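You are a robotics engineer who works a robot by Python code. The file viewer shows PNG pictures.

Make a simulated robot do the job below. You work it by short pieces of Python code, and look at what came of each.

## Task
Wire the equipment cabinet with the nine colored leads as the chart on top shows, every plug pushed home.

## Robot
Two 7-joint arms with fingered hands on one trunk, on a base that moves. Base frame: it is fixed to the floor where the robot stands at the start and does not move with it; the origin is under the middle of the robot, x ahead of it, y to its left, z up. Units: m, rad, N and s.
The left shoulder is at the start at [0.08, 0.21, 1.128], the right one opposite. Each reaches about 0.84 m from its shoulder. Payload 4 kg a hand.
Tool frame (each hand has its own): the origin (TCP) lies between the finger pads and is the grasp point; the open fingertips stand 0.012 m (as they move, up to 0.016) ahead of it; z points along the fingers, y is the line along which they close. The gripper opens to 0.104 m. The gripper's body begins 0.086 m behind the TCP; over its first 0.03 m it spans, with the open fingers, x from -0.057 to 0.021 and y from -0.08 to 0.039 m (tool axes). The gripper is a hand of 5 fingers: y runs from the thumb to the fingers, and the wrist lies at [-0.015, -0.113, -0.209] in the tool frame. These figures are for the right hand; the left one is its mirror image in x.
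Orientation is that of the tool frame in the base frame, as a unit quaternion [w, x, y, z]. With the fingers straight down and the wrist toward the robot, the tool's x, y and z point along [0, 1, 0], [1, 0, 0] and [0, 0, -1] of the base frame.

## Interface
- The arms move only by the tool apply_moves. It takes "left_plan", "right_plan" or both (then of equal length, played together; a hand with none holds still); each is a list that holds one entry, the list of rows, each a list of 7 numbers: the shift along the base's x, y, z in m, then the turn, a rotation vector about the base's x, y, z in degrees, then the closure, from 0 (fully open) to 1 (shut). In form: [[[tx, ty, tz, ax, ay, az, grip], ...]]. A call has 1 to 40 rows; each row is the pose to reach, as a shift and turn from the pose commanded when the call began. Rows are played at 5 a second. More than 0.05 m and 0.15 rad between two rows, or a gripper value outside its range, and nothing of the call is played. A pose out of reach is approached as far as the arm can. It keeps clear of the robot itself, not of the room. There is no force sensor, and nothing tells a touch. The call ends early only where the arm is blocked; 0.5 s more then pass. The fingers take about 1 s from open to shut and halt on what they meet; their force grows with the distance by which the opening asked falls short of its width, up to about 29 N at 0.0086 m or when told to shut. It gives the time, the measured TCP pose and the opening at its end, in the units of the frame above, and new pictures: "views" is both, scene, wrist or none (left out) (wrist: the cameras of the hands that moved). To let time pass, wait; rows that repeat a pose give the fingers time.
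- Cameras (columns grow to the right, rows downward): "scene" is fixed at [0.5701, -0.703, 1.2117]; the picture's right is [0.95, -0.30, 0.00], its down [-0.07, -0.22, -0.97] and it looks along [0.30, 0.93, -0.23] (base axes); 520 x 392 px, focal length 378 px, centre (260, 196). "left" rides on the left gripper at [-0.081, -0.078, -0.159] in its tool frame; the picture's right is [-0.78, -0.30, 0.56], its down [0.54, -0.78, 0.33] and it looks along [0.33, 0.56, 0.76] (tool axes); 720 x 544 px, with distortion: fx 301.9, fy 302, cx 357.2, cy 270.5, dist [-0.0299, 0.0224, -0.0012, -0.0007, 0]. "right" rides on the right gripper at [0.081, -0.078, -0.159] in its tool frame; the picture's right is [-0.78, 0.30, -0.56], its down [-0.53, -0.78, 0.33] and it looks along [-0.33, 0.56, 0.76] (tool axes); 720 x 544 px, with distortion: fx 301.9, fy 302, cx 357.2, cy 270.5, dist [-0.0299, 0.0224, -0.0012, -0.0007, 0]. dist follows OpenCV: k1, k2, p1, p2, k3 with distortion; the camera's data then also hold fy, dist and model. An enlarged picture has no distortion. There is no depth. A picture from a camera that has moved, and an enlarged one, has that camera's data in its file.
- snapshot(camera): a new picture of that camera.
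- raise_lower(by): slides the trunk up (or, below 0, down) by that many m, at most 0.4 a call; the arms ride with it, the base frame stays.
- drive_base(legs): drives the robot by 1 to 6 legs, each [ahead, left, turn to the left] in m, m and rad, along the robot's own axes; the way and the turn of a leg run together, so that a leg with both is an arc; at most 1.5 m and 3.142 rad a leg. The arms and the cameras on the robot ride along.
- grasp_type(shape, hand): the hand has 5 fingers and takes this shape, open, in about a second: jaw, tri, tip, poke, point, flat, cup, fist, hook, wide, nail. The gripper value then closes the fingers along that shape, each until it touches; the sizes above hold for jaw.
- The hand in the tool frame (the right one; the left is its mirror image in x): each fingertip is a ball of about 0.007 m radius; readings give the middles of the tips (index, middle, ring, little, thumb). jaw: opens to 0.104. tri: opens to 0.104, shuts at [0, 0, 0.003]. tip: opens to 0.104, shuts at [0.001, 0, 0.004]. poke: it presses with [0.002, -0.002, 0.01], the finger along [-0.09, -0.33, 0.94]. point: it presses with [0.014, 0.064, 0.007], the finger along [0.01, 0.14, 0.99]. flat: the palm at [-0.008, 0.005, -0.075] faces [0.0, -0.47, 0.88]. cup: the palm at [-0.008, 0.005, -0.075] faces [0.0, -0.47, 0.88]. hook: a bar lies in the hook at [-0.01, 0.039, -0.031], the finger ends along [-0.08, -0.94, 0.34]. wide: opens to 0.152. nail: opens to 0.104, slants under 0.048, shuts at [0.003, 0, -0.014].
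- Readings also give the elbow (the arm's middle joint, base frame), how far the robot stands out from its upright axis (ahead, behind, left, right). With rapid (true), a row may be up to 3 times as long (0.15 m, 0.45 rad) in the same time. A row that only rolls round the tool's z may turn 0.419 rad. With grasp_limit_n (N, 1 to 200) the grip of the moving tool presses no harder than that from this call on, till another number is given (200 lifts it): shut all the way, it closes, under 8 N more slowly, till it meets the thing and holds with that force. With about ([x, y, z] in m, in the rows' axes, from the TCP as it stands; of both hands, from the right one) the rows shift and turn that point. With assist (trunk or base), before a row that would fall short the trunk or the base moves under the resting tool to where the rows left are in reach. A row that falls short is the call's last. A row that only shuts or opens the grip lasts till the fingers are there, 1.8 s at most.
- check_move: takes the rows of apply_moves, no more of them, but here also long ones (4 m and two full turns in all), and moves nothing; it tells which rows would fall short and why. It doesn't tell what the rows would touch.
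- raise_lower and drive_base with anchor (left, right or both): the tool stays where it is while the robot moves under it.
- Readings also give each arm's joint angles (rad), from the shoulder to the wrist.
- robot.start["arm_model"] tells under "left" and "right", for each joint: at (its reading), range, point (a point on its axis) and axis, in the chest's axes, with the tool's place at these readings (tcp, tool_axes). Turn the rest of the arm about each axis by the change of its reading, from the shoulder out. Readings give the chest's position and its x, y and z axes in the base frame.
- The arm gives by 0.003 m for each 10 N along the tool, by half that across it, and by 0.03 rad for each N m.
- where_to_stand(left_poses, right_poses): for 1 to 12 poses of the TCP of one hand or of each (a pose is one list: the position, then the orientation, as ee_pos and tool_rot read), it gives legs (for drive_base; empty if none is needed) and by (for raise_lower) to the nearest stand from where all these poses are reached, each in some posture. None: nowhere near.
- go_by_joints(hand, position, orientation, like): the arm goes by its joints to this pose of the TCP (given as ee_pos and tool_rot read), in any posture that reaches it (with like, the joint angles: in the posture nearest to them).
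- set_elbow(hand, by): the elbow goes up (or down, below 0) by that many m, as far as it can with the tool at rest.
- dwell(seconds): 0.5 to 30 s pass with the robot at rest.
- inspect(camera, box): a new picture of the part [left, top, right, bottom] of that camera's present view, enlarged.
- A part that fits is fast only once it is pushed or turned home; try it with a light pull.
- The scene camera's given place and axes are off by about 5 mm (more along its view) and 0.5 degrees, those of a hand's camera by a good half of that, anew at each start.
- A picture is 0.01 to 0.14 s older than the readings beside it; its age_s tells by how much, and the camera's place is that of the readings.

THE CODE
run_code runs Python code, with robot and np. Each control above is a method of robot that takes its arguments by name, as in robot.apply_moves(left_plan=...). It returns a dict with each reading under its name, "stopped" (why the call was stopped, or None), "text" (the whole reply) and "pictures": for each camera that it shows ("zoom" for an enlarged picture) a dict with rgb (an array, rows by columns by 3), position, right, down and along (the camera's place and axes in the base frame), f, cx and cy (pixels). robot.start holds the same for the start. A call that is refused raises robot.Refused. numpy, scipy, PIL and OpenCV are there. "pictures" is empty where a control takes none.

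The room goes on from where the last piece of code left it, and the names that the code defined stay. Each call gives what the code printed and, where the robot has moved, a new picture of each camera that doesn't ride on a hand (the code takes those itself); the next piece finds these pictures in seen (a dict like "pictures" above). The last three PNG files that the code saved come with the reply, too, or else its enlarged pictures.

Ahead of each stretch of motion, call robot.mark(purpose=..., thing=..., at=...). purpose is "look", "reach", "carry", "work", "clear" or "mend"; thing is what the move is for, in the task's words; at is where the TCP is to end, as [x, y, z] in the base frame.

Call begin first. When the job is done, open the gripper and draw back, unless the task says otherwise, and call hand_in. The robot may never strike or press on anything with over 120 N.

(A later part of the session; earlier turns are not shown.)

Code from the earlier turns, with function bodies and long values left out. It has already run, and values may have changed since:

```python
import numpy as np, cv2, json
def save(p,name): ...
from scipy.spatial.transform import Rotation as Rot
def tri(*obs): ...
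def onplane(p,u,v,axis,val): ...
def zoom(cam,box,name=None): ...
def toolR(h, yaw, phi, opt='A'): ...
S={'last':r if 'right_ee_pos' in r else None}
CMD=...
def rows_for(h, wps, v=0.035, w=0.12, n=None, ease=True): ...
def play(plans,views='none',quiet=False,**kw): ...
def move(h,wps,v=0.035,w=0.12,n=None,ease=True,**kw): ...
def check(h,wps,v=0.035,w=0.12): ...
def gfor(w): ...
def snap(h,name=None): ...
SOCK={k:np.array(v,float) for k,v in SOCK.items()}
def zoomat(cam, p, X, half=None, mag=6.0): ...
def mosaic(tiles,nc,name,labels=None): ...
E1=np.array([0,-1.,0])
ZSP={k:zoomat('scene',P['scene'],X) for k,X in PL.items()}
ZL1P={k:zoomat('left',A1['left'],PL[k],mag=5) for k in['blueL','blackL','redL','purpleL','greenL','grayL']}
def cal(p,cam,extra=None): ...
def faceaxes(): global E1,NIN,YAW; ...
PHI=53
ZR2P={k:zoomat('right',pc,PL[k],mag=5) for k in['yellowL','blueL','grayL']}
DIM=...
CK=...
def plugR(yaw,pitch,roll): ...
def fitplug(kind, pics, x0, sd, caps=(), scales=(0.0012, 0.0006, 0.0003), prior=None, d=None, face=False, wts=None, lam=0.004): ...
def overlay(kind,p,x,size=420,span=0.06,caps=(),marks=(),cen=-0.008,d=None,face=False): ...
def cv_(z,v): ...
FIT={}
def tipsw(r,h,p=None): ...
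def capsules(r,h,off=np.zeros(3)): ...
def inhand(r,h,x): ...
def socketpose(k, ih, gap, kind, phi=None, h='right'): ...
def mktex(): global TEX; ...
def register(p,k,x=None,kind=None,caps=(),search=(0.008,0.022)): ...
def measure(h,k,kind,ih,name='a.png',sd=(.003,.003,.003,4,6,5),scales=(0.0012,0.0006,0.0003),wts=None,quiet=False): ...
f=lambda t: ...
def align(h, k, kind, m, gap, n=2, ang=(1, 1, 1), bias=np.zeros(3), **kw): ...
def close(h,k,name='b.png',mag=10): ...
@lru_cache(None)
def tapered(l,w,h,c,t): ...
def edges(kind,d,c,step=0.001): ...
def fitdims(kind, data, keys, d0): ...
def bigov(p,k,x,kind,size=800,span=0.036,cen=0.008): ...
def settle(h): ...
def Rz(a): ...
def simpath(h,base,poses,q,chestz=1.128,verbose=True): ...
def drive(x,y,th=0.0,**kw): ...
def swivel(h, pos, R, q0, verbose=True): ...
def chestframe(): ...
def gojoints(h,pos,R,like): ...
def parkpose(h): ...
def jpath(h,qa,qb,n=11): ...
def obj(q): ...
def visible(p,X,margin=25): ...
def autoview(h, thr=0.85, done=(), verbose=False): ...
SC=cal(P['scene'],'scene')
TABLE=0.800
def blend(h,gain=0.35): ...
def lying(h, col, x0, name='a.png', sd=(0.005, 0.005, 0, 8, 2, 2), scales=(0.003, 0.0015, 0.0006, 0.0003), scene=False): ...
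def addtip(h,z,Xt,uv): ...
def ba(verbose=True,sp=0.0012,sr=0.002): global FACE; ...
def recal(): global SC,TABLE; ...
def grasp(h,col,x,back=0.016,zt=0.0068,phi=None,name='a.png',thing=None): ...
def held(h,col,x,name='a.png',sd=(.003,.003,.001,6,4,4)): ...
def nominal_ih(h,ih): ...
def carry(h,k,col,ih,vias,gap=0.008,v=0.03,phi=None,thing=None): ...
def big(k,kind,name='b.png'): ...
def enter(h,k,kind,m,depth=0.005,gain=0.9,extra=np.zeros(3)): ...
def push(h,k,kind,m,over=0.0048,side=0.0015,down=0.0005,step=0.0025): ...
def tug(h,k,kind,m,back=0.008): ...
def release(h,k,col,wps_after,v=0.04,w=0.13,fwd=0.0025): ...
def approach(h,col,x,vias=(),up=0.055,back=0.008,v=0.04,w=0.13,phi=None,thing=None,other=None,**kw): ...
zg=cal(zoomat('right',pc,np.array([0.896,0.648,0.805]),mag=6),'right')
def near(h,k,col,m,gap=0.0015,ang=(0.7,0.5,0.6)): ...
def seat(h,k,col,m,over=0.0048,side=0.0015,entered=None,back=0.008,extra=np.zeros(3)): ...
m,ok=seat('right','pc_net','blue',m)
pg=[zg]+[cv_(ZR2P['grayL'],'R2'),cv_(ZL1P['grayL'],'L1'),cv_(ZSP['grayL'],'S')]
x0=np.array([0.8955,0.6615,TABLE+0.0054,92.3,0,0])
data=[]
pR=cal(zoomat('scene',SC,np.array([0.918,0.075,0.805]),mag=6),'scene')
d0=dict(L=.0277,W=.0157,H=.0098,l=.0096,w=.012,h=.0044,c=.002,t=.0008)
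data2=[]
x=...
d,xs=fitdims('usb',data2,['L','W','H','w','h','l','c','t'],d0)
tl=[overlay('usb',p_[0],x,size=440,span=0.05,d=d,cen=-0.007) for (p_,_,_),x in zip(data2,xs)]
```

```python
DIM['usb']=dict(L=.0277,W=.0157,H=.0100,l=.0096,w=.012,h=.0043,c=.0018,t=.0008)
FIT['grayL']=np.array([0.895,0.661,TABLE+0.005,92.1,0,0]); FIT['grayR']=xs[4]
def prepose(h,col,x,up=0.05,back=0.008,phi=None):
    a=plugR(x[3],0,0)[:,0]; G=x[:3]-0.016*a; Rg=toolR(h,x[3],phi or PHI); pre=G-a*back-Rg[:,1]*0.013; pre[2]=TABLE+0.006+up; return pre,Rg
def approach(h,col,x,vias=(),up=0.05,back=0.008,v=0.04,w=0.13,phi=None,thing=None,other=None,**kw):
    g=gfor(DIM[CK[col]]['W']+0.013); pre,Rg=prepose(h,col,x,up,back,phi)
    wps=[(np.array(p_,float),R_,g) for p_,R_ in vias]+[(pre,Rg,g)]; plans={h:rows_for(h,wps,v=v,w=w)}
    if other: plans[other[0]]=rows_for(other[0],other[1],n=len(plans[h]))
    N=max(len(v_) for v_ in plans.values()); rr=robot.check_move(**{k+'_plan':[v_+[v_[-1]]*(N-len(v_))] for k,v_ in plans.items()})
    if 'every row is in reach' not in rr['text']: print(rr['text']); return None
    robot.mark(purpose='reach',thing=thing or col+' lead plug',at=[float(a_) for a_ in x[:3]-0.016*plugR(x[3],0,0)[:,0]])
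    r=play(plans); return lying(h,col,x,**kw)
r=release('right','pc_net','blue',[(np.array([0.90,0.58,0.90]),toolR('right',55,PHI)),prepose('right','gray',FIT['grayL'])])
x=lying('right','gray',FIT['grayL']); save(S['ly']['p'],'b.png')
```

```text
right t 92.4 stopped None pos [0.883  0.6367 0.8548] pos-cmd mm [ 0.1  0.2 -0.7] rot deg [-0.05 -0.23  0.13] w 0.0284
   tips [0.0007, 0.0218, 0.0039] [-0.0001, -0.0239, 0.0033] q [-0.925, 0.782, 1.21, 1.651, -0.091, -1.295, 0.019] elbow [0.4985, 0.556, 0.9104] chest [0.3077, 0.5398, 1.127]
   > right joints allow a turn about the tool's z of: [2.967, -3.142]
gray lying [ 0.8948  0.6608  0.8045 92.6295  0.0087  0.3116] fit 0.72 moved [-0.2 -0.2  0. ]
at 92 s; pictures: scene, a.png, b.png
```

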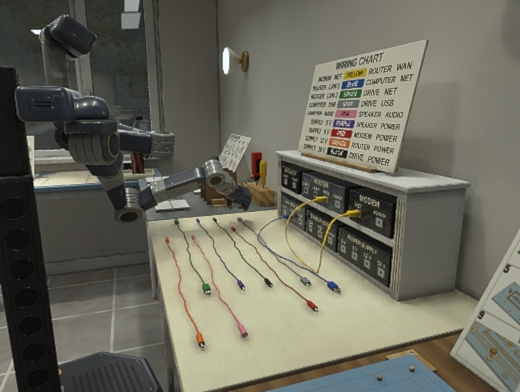

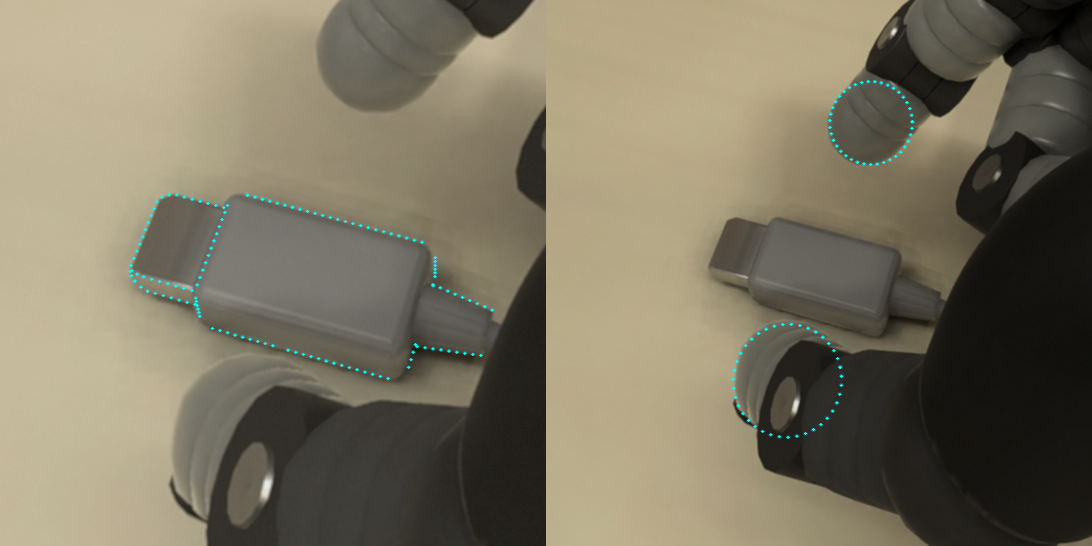

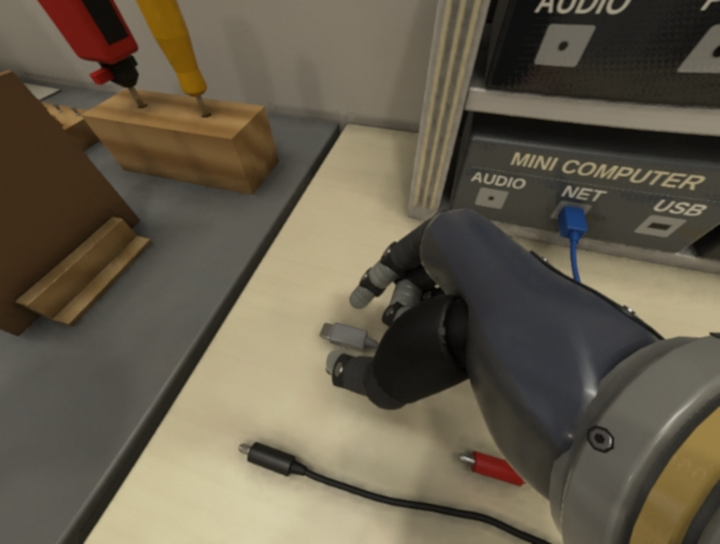

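```python
pc=cal(S['ly']['p'],'right'); zk=cal(zoomat('right',pc,np.array([0.803,0.665,0.806]),mag=6),'right'); save(zk,'b.png')
IH=grasp('right','gray',x,zt=0.0055,thing='gray lead, left plug')
```

```text
right t 94.9 stopped None pos [0.8976 0.6416 0.8103] pos-cmd mm [ 2.  -1.4  3. ] rot deg [ 0.21 -0.28  0.01] w 0.0155
   tips [0.0005, 0.0108, 0.0014] [0.002, -0.0142, 0.001] q [-0.897, 0.728, 1.229, 1.513, -0.014, -1.159, -0.021] elbow [0.497, 0.542, 0.896] chest [0.3078, 0.5399, 1.1276]
   > right joints allow a turn about the tool's z of: [2.443, -2.269]
held [ 0.8932  0.6615  0.8034 89.9807 -3.1077  1.7201] fit 0.80 in hand [ 0.0125 -0.0015  0.0143] axis [0.7635 0.0472 0.6441]
at 95 s; pictures: scene, b.png, a.png
```

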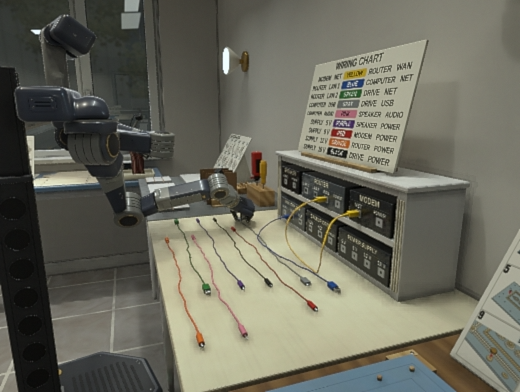

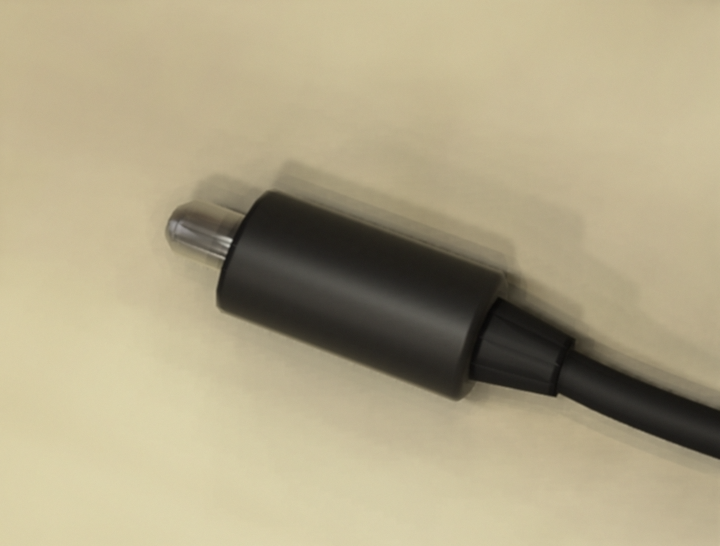

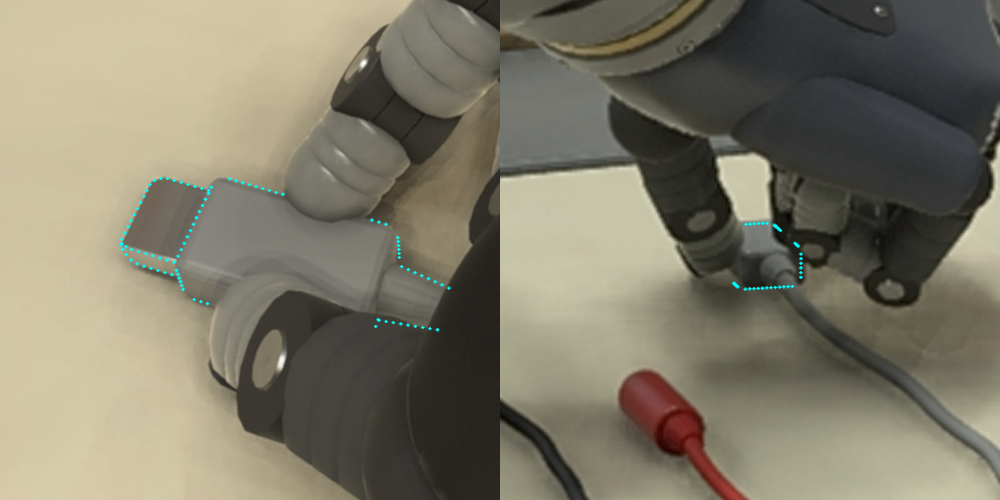

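```python
IH=nominal_ih('right',IH); T0=CMD['right']['p']; Tp,_=socketpose('pc_usb',IH,0.008,'usb',phi=PHI,h='right')
m=carry('right','pc_usb','gray',IH,[(T0+[0,-0.002,0.025],92),([0.925,0.54,0.91],55),(Tp-NIN*0.024+[0,0.008,0.025],10)])
save(m['p'],'b.png')
```

```text
right t 99.3 stopped None pos [1.016  0.4274 0.8487] pos-cmd mm [-1.4  0.2  1.2] rot deg [-0.04 -0.09  0.17] w 0.016
   tips [0.0026, 0.0112, 0.0031] [0.0026, -0.0137, 0.0019] q [-0.665, 1.026, 1.162, 1.152, -1.574, -1.065, 1.822] elbow [0.5761, 0.5701, 0.9659] chest [0.3079, 0.5409, 1.1268]
   > right joints allow a turn about the tool's z of: [1.745, -5.061]
reg 0.85 shift [ 0.7 -0.9  0.7] fit 1.46 tip-socket mm: in -10.5 right 1.2 up -3.4 | shoulder in -20.0 | yaw -1.1 pitch -3.0 roll -3.3 | vs expected [ 1.  -0.5 -3.2]
at 99 s; pictures: scene, a.png, b.png
```

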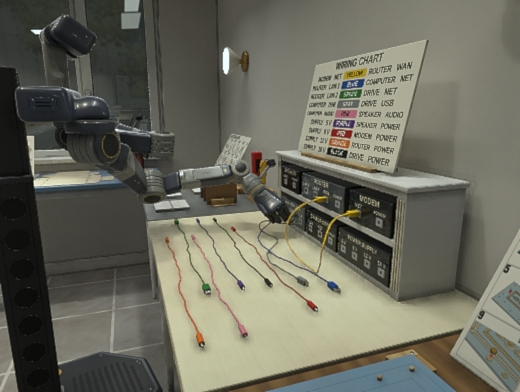

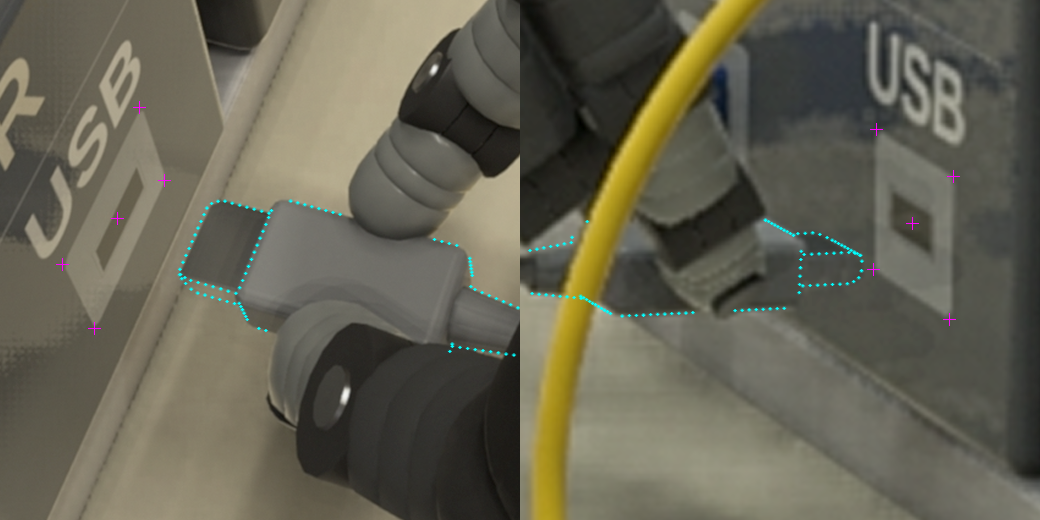

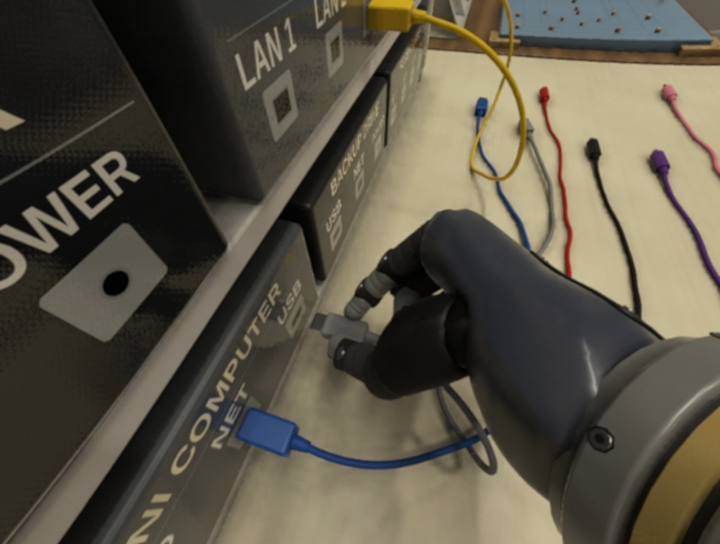

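```python
m=near('right','pc_usb','gray',m,ang=(0.7,0.7,0.7)); big('pc_usb','usb')
```

```text
align dT mm [8.7 1.  2.2] turn [ 2.4 -2.   0.7]
right t 100.4 stopped None pos [1.0265 0.4294 0.8502] pos-cmd mm [0.9 1.2 0.1] rot deg [-0.03  0.01  0.1 ] w 0.016
   tips [0.0026, 0.0112, 0.0031] [0.0026, -0.0137, 0.0019] q [-0.649, 1.033, 1.166, 1.152, -1.534, -1.025, 1.819] elbow [0.5794, 0.5671, 0.9659] chest [0.308, 0.5409, 1.1268]
   > right joints allow a turn about the tool's z of: [1.745, -5.061]
reg 0.88 shift [-1.2 -0.  -0.5] fit 1.45 tip-socket mm: in 0.2 right 0.0 up 0.3 | shoulder in -9.4 | yaw -0.9 pitch -1.5 roll 0.2 | vs expected [ 0.4 -0.4 -0.8]
at 100 s; pictures: scene, a.png, b.png
```

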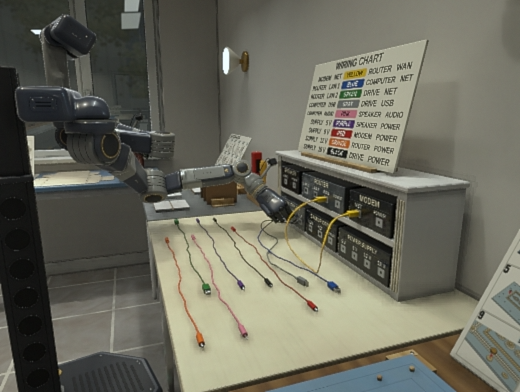

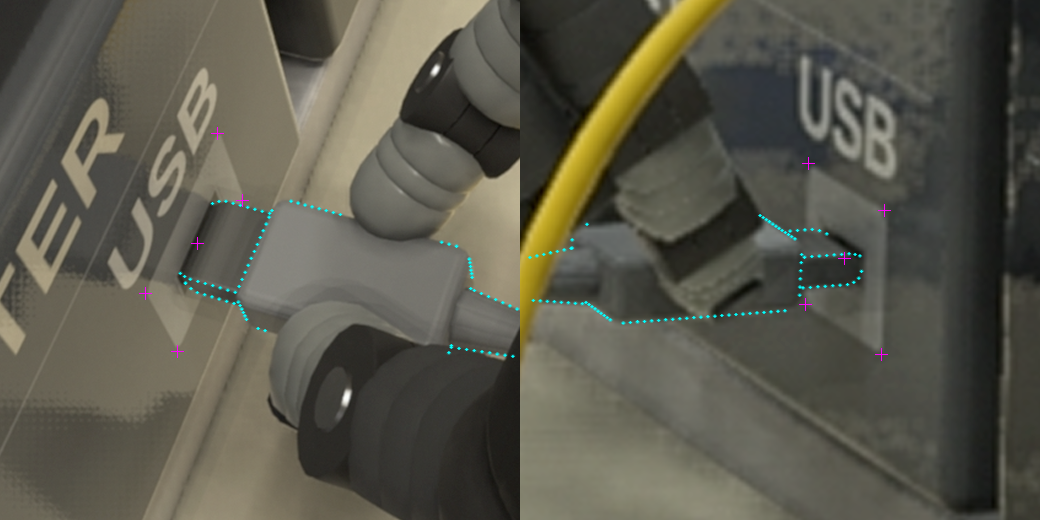

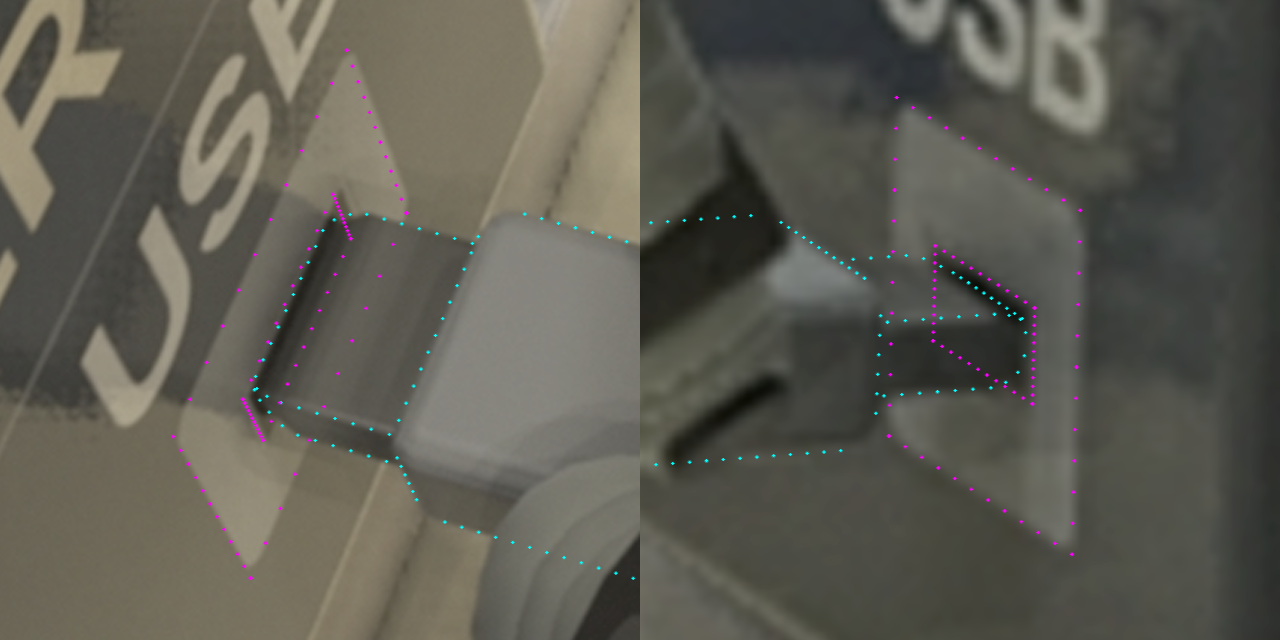

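```python
m,ok=seat('right','pc_usb','gray',m,over=0.004,side=0.001,back=0.007)
```

```text
right t 101.7 stopped None pos [1.0296 0.4292 0.8513] pos-cmd mm [-0.8  0.7  1.5] rot deg [-0.1  -0.1  -0.05] w 0.012
   tips [0.0013, 0.0035, 0.0012] [0.0016, -0.0089, 0.0014] q [-0.63, 1.04, 1.157, 1.126, -1.541, -1.026, 1.829] elbow [0.581, 0.565, 0.97] chest [0.3074, 0.5409, 1.1269]
   > right joints allow a turn about the tool's z of: [1.745, -5.061]
reg 0.81 shift [-1.  -1.4  0.2] fit 1.09 tip-socket mm: in 1.9 right -0.2 up -0.8 | shoulder in -7.7 | yaw -5.5 pitch -0.8 roll 1.9 | vs expected [-2.9  1.3  0. ]
NOT ENTERED
at 102 s; pictures: scene, a.png
```

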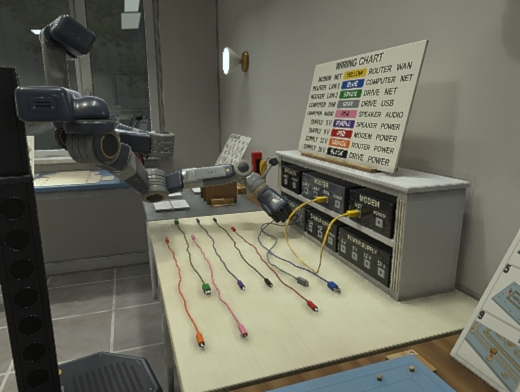

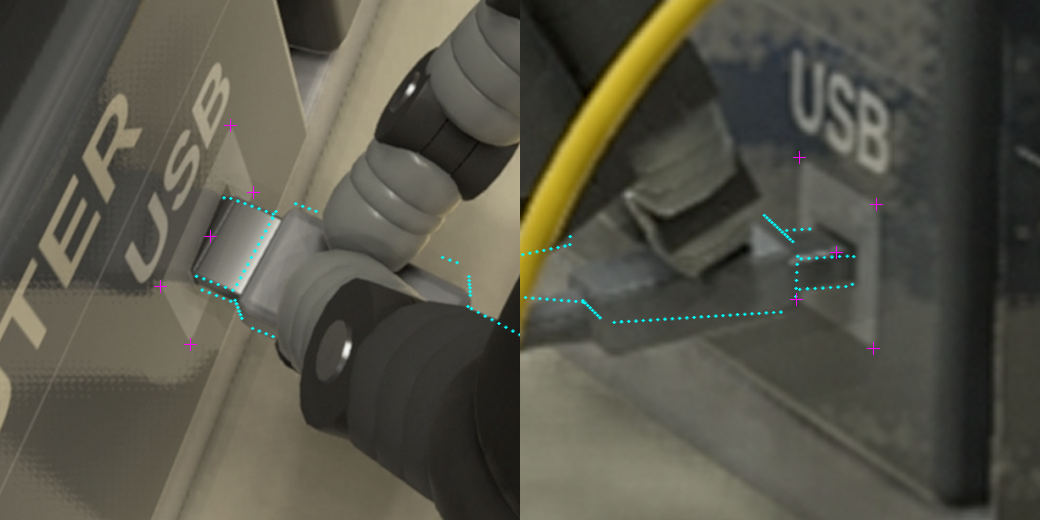

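```python
settle('right'); m=measure('right','pc_usb','usb',m['ih'],name=None)
x0=m['x'].copy(); x0[2]-=0.001; x0[4]=11; x0[3]=YAW-4; x0[:3]-=NIN*0.001
caps=[(a,b,r_+0.001) for a,b,r_ in m['caps']]
x,sc=fitplug('usb',[m['zh'],m['zs']],x0,[.002,.002,.002,6,6,6],caps,face=True,scales=(0.0012,0.0006,0.0003))
R=plugR(*x[3:]); d=x[:3]+R[:,0]*0.0096-SOCK['pc_usb']; print(x,sc,d@NIN*1e3,d@E1*1e3,d[2]*1e3)
mosaic([overlay('usb',z,x,size=700,span=0.07,caps=caps,cen=-0.01,face=True) for z in(m['zh'],m['zs'])],2,'a.png')
print(tipsw(S['last'],'right'),S['off']); save(m['p'],'b.png'); zoom('scene',[245,190,325,260],'c.png')
```

```text
reg 0.81 shift [-1.  -1.5  0.2] fit 1.11 tip-socket mm: in 1.8 right -0.4 up -0.7 | shoulder in -7.7 | yaw -5.4 pitch -1.0 roll 2.5 | vs expected [-0.   0.2  0.1]
[ 1.0456  0.431   0.8421 -5.0266  9.625  -1.623 ] 1.520804704317384 1.513806975104736 0.17905808784781385 0.10640181260834769
(array([1.0314, 0.4258, 0.8496]), array([1.0311, 0.4382, 0.8501])) [-0.001  -0.0015  0.0002]
at 102 s; pictures: a.png, b.png, c.png
```

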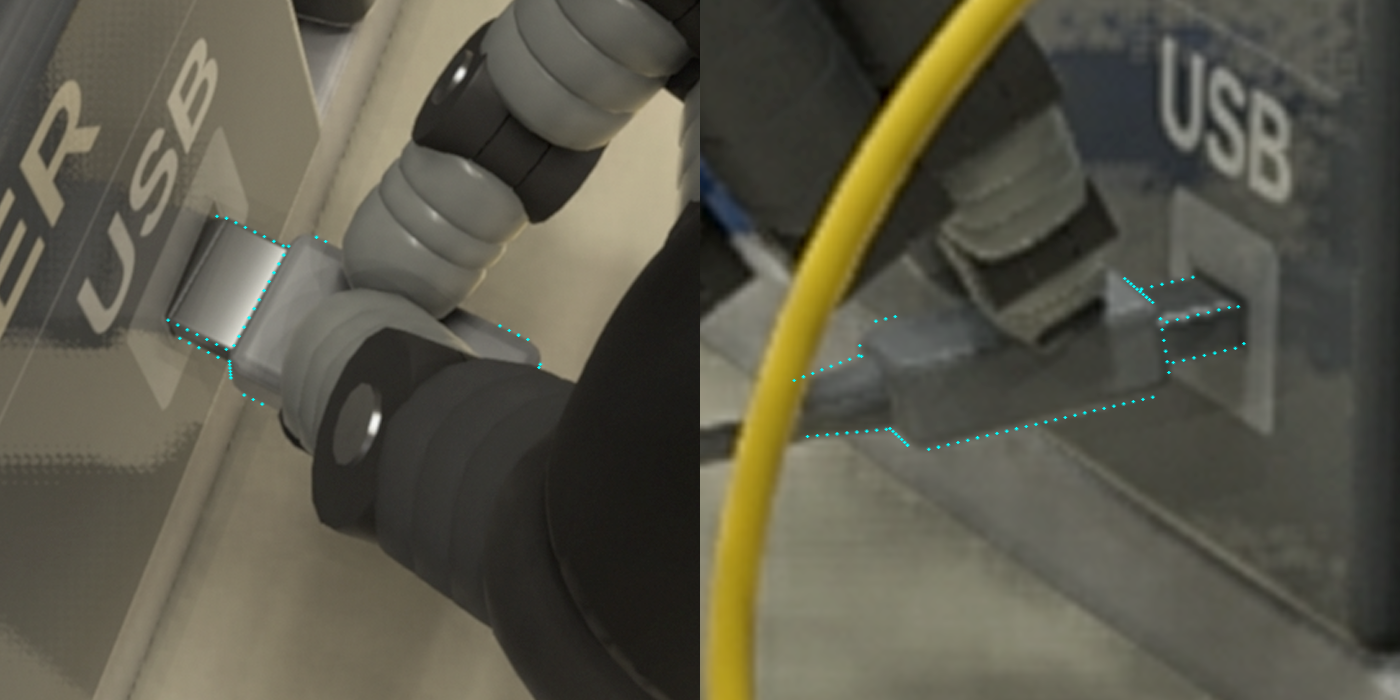

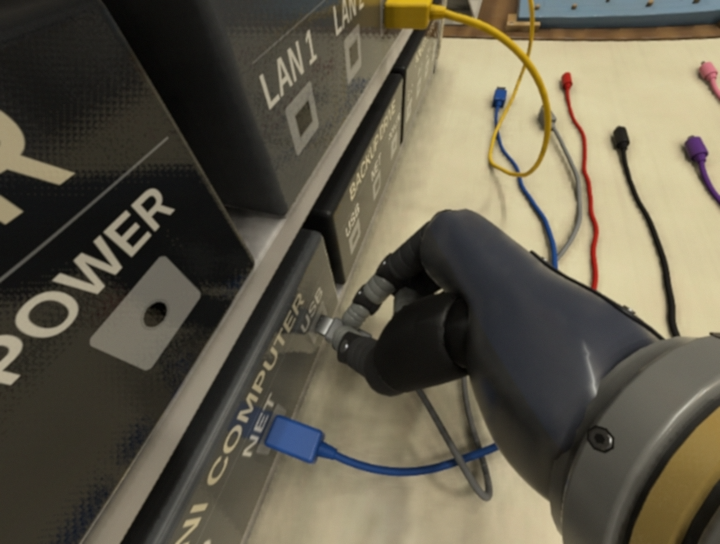

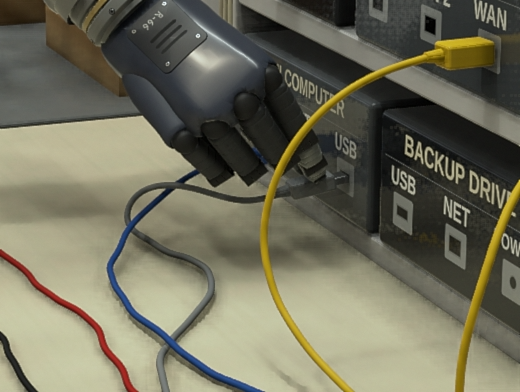

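```python
robot.mark(purpose='mend',thing='gray lead plug at COMPUTER USB',at=list(CMD['right']['p']+[-0.0013,0.002,-0.01]))
g=gfor(0.028)
r=play({'right':[[0,0,0,0,0,0,g],[0,0.001,0,0,0,0,g],[-0.0007,0.0015,-0.005,0,0,0,g],[-0.0013,0.0015,-0.0095,0,0,0,g]]})
def look(h,k,kind,x0,sd=(.003,.003,.003,7,7,7),scales=(0.002,0.0012,0.0006,0.0003)):
    # measure a plug that is not in the hand, from a guess x0 in the room
    settle(h); r=S['last']; xx=np.array(x0); xx[:3]-=S['off']; return measure(h,k,kind,inhand(r,h,xx),sd=sd,scales=scales)
m=look('right','pc_usb','usb',x)
ti,tt=tipsw(S['last'],'right'); print('tips',ti+S['off'],tt+S['off'],'grip point',m['x'][:3]-0.016*plugR(*m['x'][3:])[:,0])
```

```text
right t 103.5 stopped None pos [1.0289 0.4304 0.8408] pos-cmd mm [-0.2  0.4  0.5] rot deg [-0.29  0.    0.13] w 0.0265
   tips [-0.0006, 0.0217, 0.0038] [0.0006, -0.0209, 0.0032] q [-0.634, 1.021, 1.155, 1.114, -1.539, -1.019, 1.855] elbow [0.5821, 0.566, 0.9615] chest [0.308, 0.5409, 1.1268]
   > right joints allow a turn about the tool's z of: [1.745, -5.061]
reg 0.90 shift [-0.8 -1.6  0.3] fit 0.88 tip-socket mm: in -3.0 right -5.9 up -2.4 | shoulder in -12.5 | yaw -3.2 pitch 1.5 roll -3.1 | vs expected [-5.1  5.3 -1.3]
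tips [1.0312 0.4089 0.8364] [1.0292 0.4514 0.8391] grip point [1.0247 0.4364 0.8405]
at 104 s; pictures: scene, a.png
```

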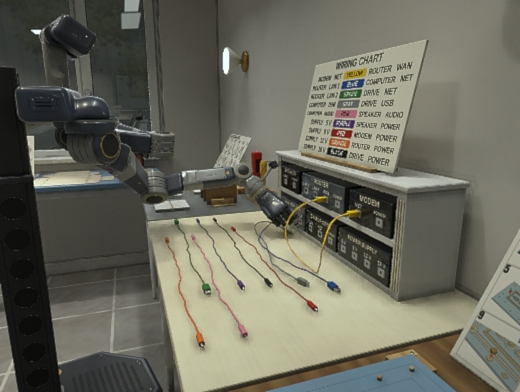

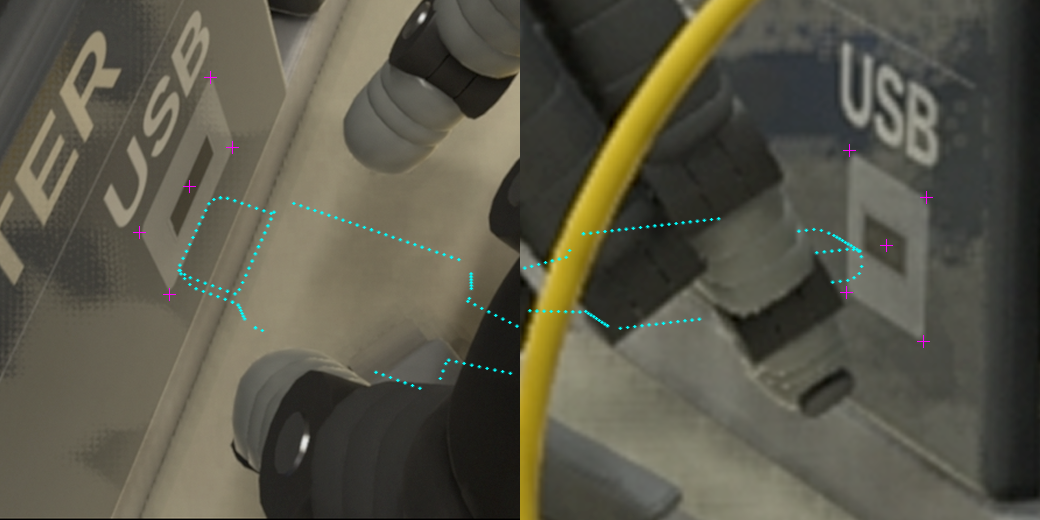

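```python
p=snap('right','a.png'); zA=cal(zoom('scene',[255,205,305,250],'b.png'),'scene'); zB=zoom('right',[280,290,480,450],'c.png')
```

```text
at 104 s; pictures: a.png, b.png, c.png
```

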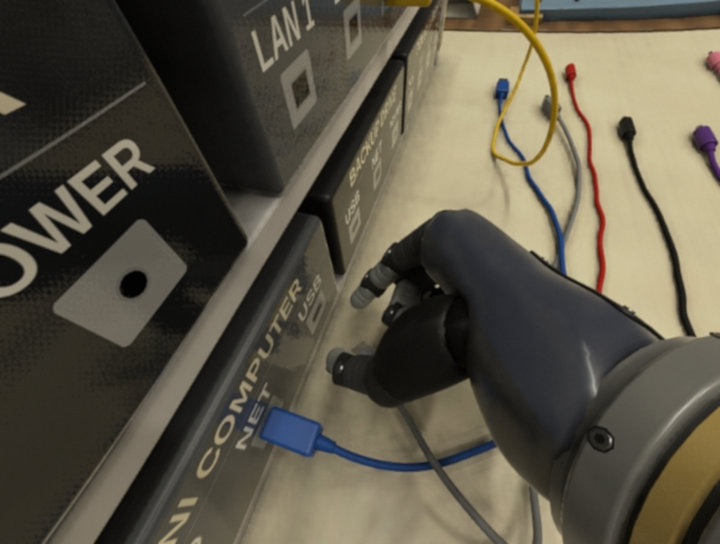

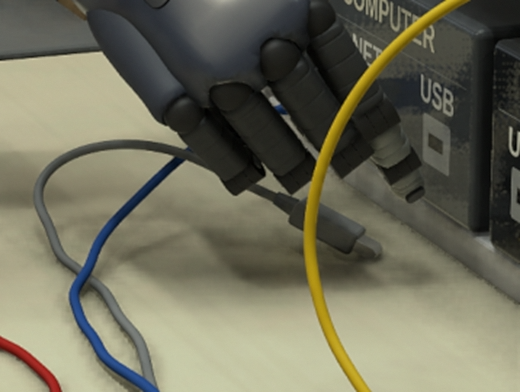

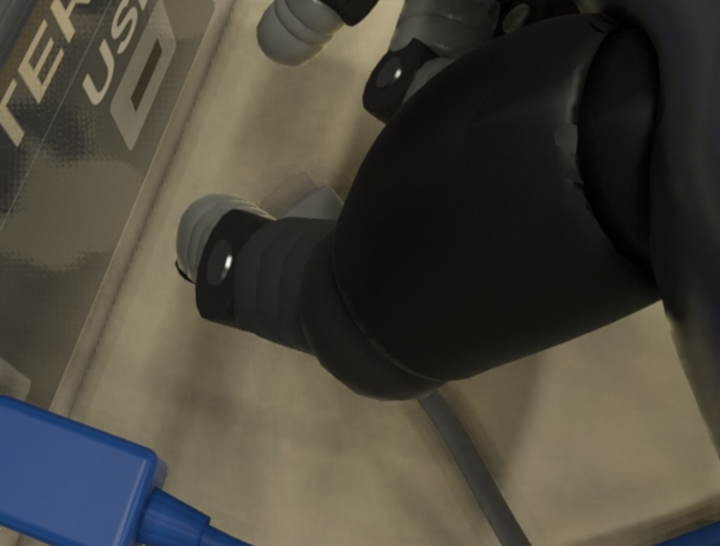

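```python
zBc=cal(zB,'right'); zBc['position']=zBc['position']+S['off']
print(tri((zA,372,252),(zBc,278,188)), onplane(zA,372,252,2,0.803))
Xr,e=tri((zA,262,190),(zBc,405,365)); print(Xr,e)
Xt=tri((zA,372,252),(zBc,278,188))[0]; a=Xt-Xr; a/=np.linalg.norm(a); x0=np.r_[Xt-0.0096*a,np.degrees(np.arctan2(a[1],a[0])),np.degrees(np.arcsin(a[2])),0]; print(x0)
caps=capsules(S['last'],'right',S['off']); caps[1]=(caps[1][0],caps[1][0]+(caps[1][1]-caps[1][0])*2,0.012)
x,sc=fitplug('usb',[zBc,zA],x0,[.003,.003,.002,8,6,15],caps,scales=(0.002,0.001,0.0005)); print(x,sc)
mosaic([overlay('usb',z,x,size=600,span=0.07,caps=caps,cen=-0.01) for z in(zBc,zA)],2,'a.png')
```

```text
(array([1.0288, 0.4296, 0.8024]), [0.0014343185057298599, 0.0014343185057294715]) [1.0263 0.4272 0.803 ]
[0.9927 0.4588 0.8219] [0.000704630370343619, 0.0007046303703437211]
[  1.0219   0.4352   0.8061 -38.9979 -22.8466   0.    ]
[  1.0227   0.4336   0.8053 -36.0076 -23.9844  -6.3637] 1.1451269733900191
at 104 s; pictures: a.png
```

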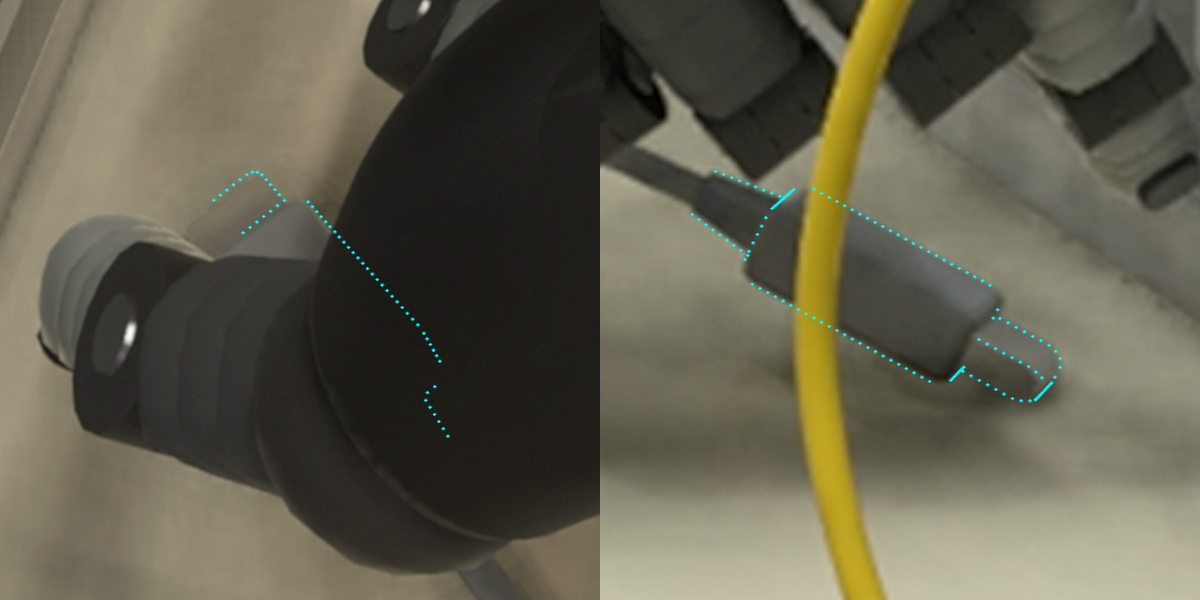

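```python
xg=x.copy(); h='right'
Rg=toolR(h,-6,56); G=np.array([1.0075,0.4425,0.8115])-S['off']; Tg=G-Rg@np.array([0,0,0.003]); g=gfor(0.036)
c=CMD[h]; print(c['p'],S['last']['right_ee_pos'])
robot.mark(purpose='mend',thing='gray lead plug, regrip on the table',at=list(Tg))
r=move(h,[(Tg+[0.002,0,0.022],Rg,g),(Tg,Rg,g)],v=0.012,w=0.08)
p,_=settle(h); r=S['last']; zh=cal(zoomat(h,cal(p,h),G,mag=4),h); zh['position']=zh['position']+S['off']; zs=cal(zoomat('scene',SC,G,mag=6),'scene'); caps=capsules(r,h,S['off'])
x,sc=fitplug('usb',[zh,zs],xg,[.003,.003,.002,8,6,10],caps,scales=(0.002,0.001,0.0005)); print(x,sc,caps[0][0],caps[1][0])
mosaic([overlay('usb',z,x,size=600,span=0.08,caps=caps,cen=-0.01) for z in(zh,zs)],2,'a.png'); save(p,'b.png')
```

```text
[1.0291 0.43   0.8403] [np.float64(1.0287821956756154), np.float64(0.43195504666359164), np.float64(0.8401553903370416)]
right t 105.0 stopped None pos [1.0078 0.4448 0.8149] pos-cmd mm [1.1 0.5 1.2] rot deg [-0.15  0.    0.2 ] w 0.0326
   tips [0.0006, 0.025, 0.0036] [-0.0001, -0.0256, 0.0031] q [-0.614, 1.045, 1.129, 0.929, -1.695, -1.222, 2.098] elbow [0.5871, 0.5624, 0.9712] chest [0.3092, 0.5404, 1.1265]
   > right joints allow a turn about the tool's z of: [1.222, -5.236]
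[  1.0237   0.4333   0.8044 -36.6427 -22.5486  -3.5082] 1.4114797107993784 [1.0046 0.4191 0.8124] [1.0088 0.4696 0.8122]
at 105 s; pictures: scene, a.png, b.png
```

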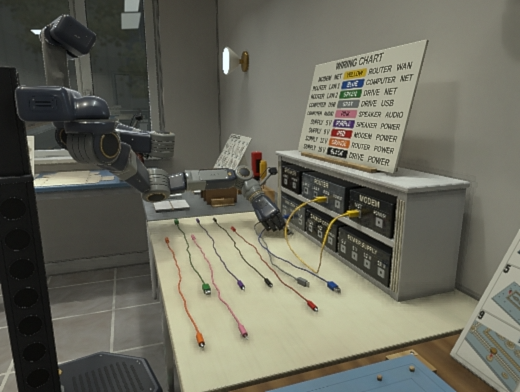

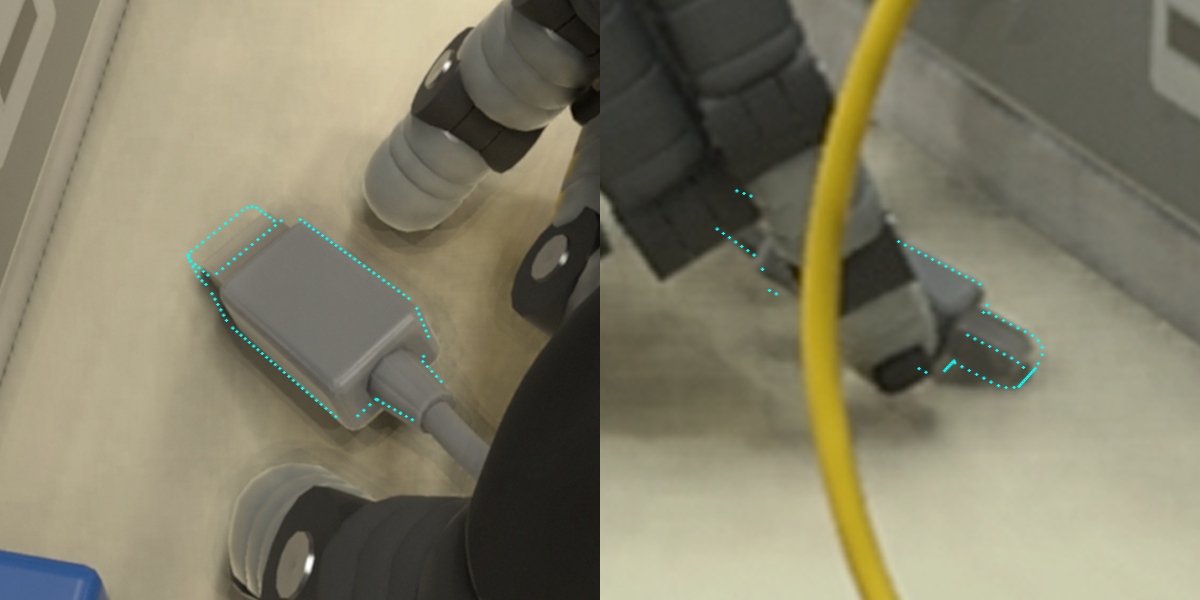

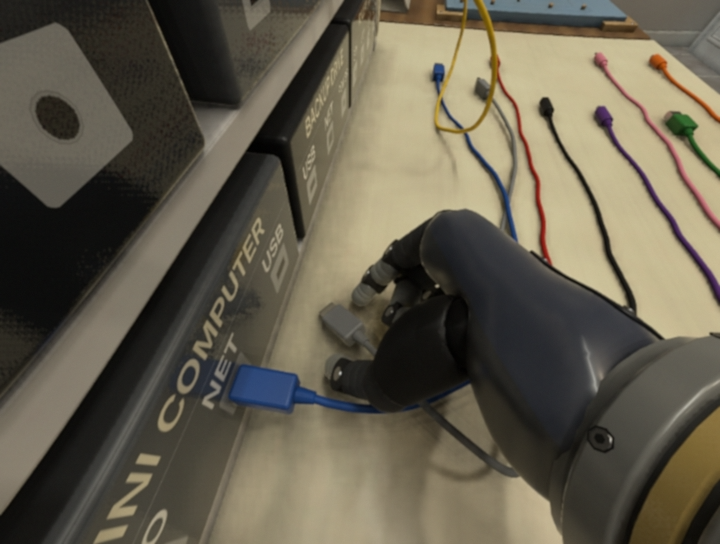

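```python
rows=[[0.001,-0.002,-0.0015,0,0,0,gfor(0.032)],[0.002,-0.005,-0.003,0,0,0,gfor(0.028)],[0.002,-0.008,-0.003,0,0,0,gfor(0.024)],[0.002,-0.010,-0.003,0,0,0,gfor(0.02)],[0.002,-0.010,-0.003,0,0,0,1.0]]
r=play({h:rows},grasp_limit_n=12)
p,_=settle(h); r=S['last']; zh=cal(zoomat(h,cal(p,h),G,mag=4),h); zh['position']=zh['position']+S['off']; zs=cal(zoomat('scene',SC,G,mag=6),'scene'); caps=capsules(r,h,S['off'])
x,sc=fitplug('usb',[zh,zs],[1.023,0.431,0.8045,-12,-20,0],[.004,.004,.002,12,8,8],caps,scales=(0.003,0.002,0.001,0.0005)); print(x,sc,caps[0][0],caps[1][0])
mosaic([overlay('usb',z,x,size=600,span=0.08,caps=caps,cen=-0.01) for z in(zh,zs)],2,'a.png')
```

```text
right t 106.8 stopped None pos [1.0097 0.435  0.8118] pos-cmd mm [1.  0.7 1.1] rot deg [-0.15  0.    0.2 ] w 0.0158
   tips [0.0028, 0.0091, 0.0021] [0.0009, -0.0107, 0.0013] q [-0.599, 1.035, 1.133, 0.937, -1.682, -1.203, 2.082] elbow [0.5909, 0.5609, 0.9683] chest [0.3091, 0.5404, 1.1264]
   > right joints allow a turn about the tool's z of: [1.222, -5.061]
[  1.0257   0.4345   0.8047  -3.3249 -21.6466  -1.4122] 1.4868735431113638 [1.0105 0.4239 0.811 ] [1.0106 0.4438 0.8105]
at 111 s; pictures: scene, a.png
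```

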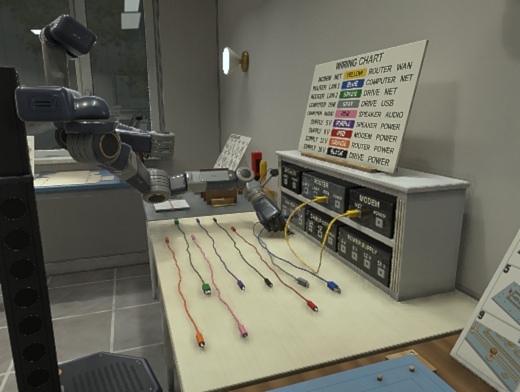

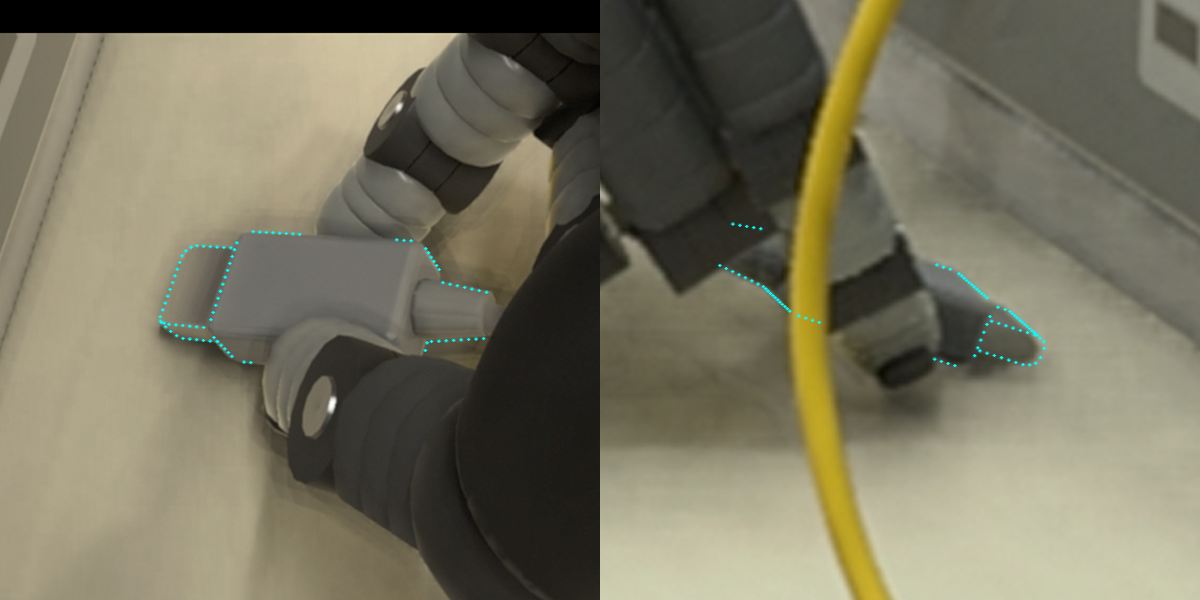

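```python
xx=x.copy(); xx[:3]-=S['off']; IH=inhand(S['last'],h,xx); print(IH)
Tp,Rp=socketpose('pc_usb',IH,0.008,'usb'); Tp=Tp-S['off']; print(Tp,Rp[:,2])
c=CMD[h]; Rmid=Rot.from_rotvec(0.5*Rot.from_matrix(Rp@c['R'].T).as_rotvec()).as_matrix()@c['R']
wps=[(c['p']+[-0.002,-0.001,0.022],Rmid,1),(Tp,Rp,1)]; check(h,wps)
robot.mark(purpose='carry',thing='gray lead plug to COMPUTER USB',at=list(Tp))
r=move(h,wps,v=0.02,w=0.1); settle(h); m=measure(h,'pc_usb','usb',IH,scales=(0.002,0.0012,0.0006,0.0003)); save(m['p'],'b.png'); print(m['ih'][0])
```

```text
(array([ 0.0109, -0.003 ,  0.0151]), array([[ 0.5652, -0.0561,  0.8231],
       [-0.0443, -0.9983, -0.0377],
       [ 0.8238, -0.0152, -0.5667]]))
[1.0181 0.4282 0.8426] [ 0.8237  0.0204 -0.5667]
every row is in reach
right fingertips at the last pose, as now bent (base frame): [[1.022, 0.418, 0.842], [0.965, 0.429, 0.87], [0.951, 0.432, 0.86], [0.939, 0.433, 0.853], [1.02, 0.44, 0.843]]
right t 115.6 stopped None pos [1.0188 0.4279 0.8437] pos-cmd mm [ 0.7 -0.3  1.1] rot deg [-0.   -0.14 -0.1 ] w 0.0126
   tips [0.0009, 0.0104, 0.0028] [-0.0004, -0.0126, 0.0018] q [-0.752, 0.836, 1.127, 1.22, -1.587, -0.897, 2.229] elbow [0.5373, 0.549, 0.9216] chest [0.3083, 0.5382, 1.1273]
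   > right joints allow a turn about the tool's z of: [3.665, -6.283]
reg 0.93 shift [-0.7 -1.9  0.3] fit 1.30 tip-socket mm: in -7.8 right -3.3 up -1.1 | shoulder in -17.4 | yaw 3.4 pitch 1.0 roll 0.3 | vs expected [ 0.5  1.  -0.8]
[ 0.0105 -0.004   0.016 ]
at 118 s; pictures: scene, a.png, b.png
```

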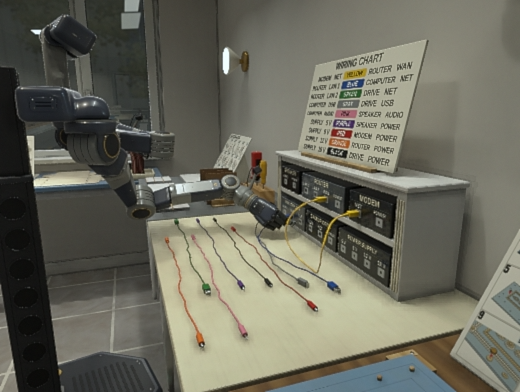

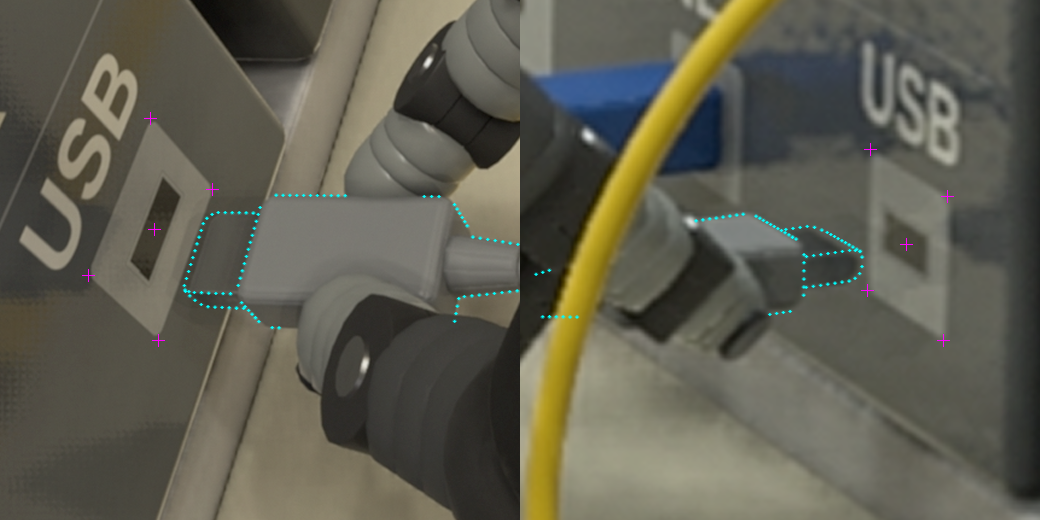

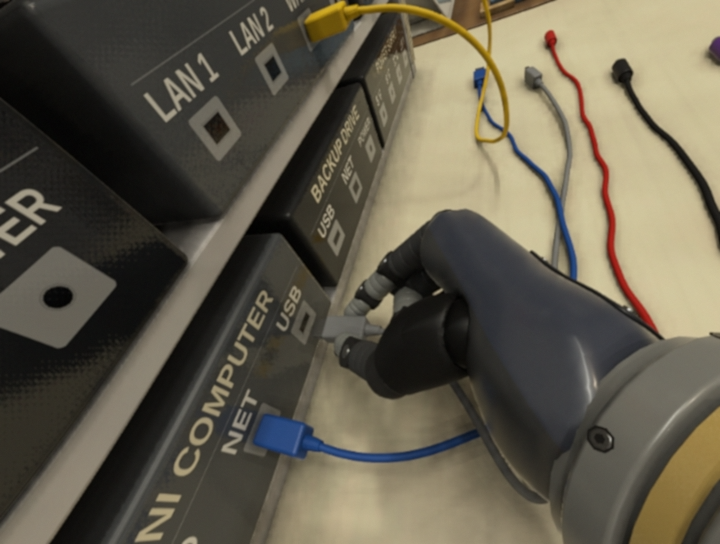

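```python
m=near('right','pc_usb','gray',m,gap=0.002,ang=(0.9,0.7,0.7)); big('pc_usb','usb'); print(m['ih'][0])
```

```text
align dT mm [ 5.7 -1.5  1.5] turn [-0.3  0.6 -3. ]
right t 118.6 stopped None pos [1.0238 0.4279 0.8448] pos-cmd mm [-0.   1.2  0.7] rot deg [-0.01  0.04  0.08] w 0.0126
   tips [0.0009, 0.0104, 0.0028] [-0.0004, -0.0126, 0.0018] q [-0.709, 0.871, 1.098, 1.15, -1.644, -0.953, 2.285] elbow [0.5471, 0.5546, 0.9267] chest [0.3084, 0.5384, 1.1273]
   > right joints allow a turn about the tool's z of: [3.665, -6.283]
reg 0.91 shift [-1.  -1.4 -0.1] fit 1.38 tip-socket mm: in -1.7 right -0.2 up -0.4 | shoulder in -11.3 | yaw 1.0 pitch -0.6 roll 1.0 | vs expected [-0.2  0.3 -0.2]
[ 0.0102 -0.0043  0.0159]
at 121 s; pictures: scene, a.png, b.png
```

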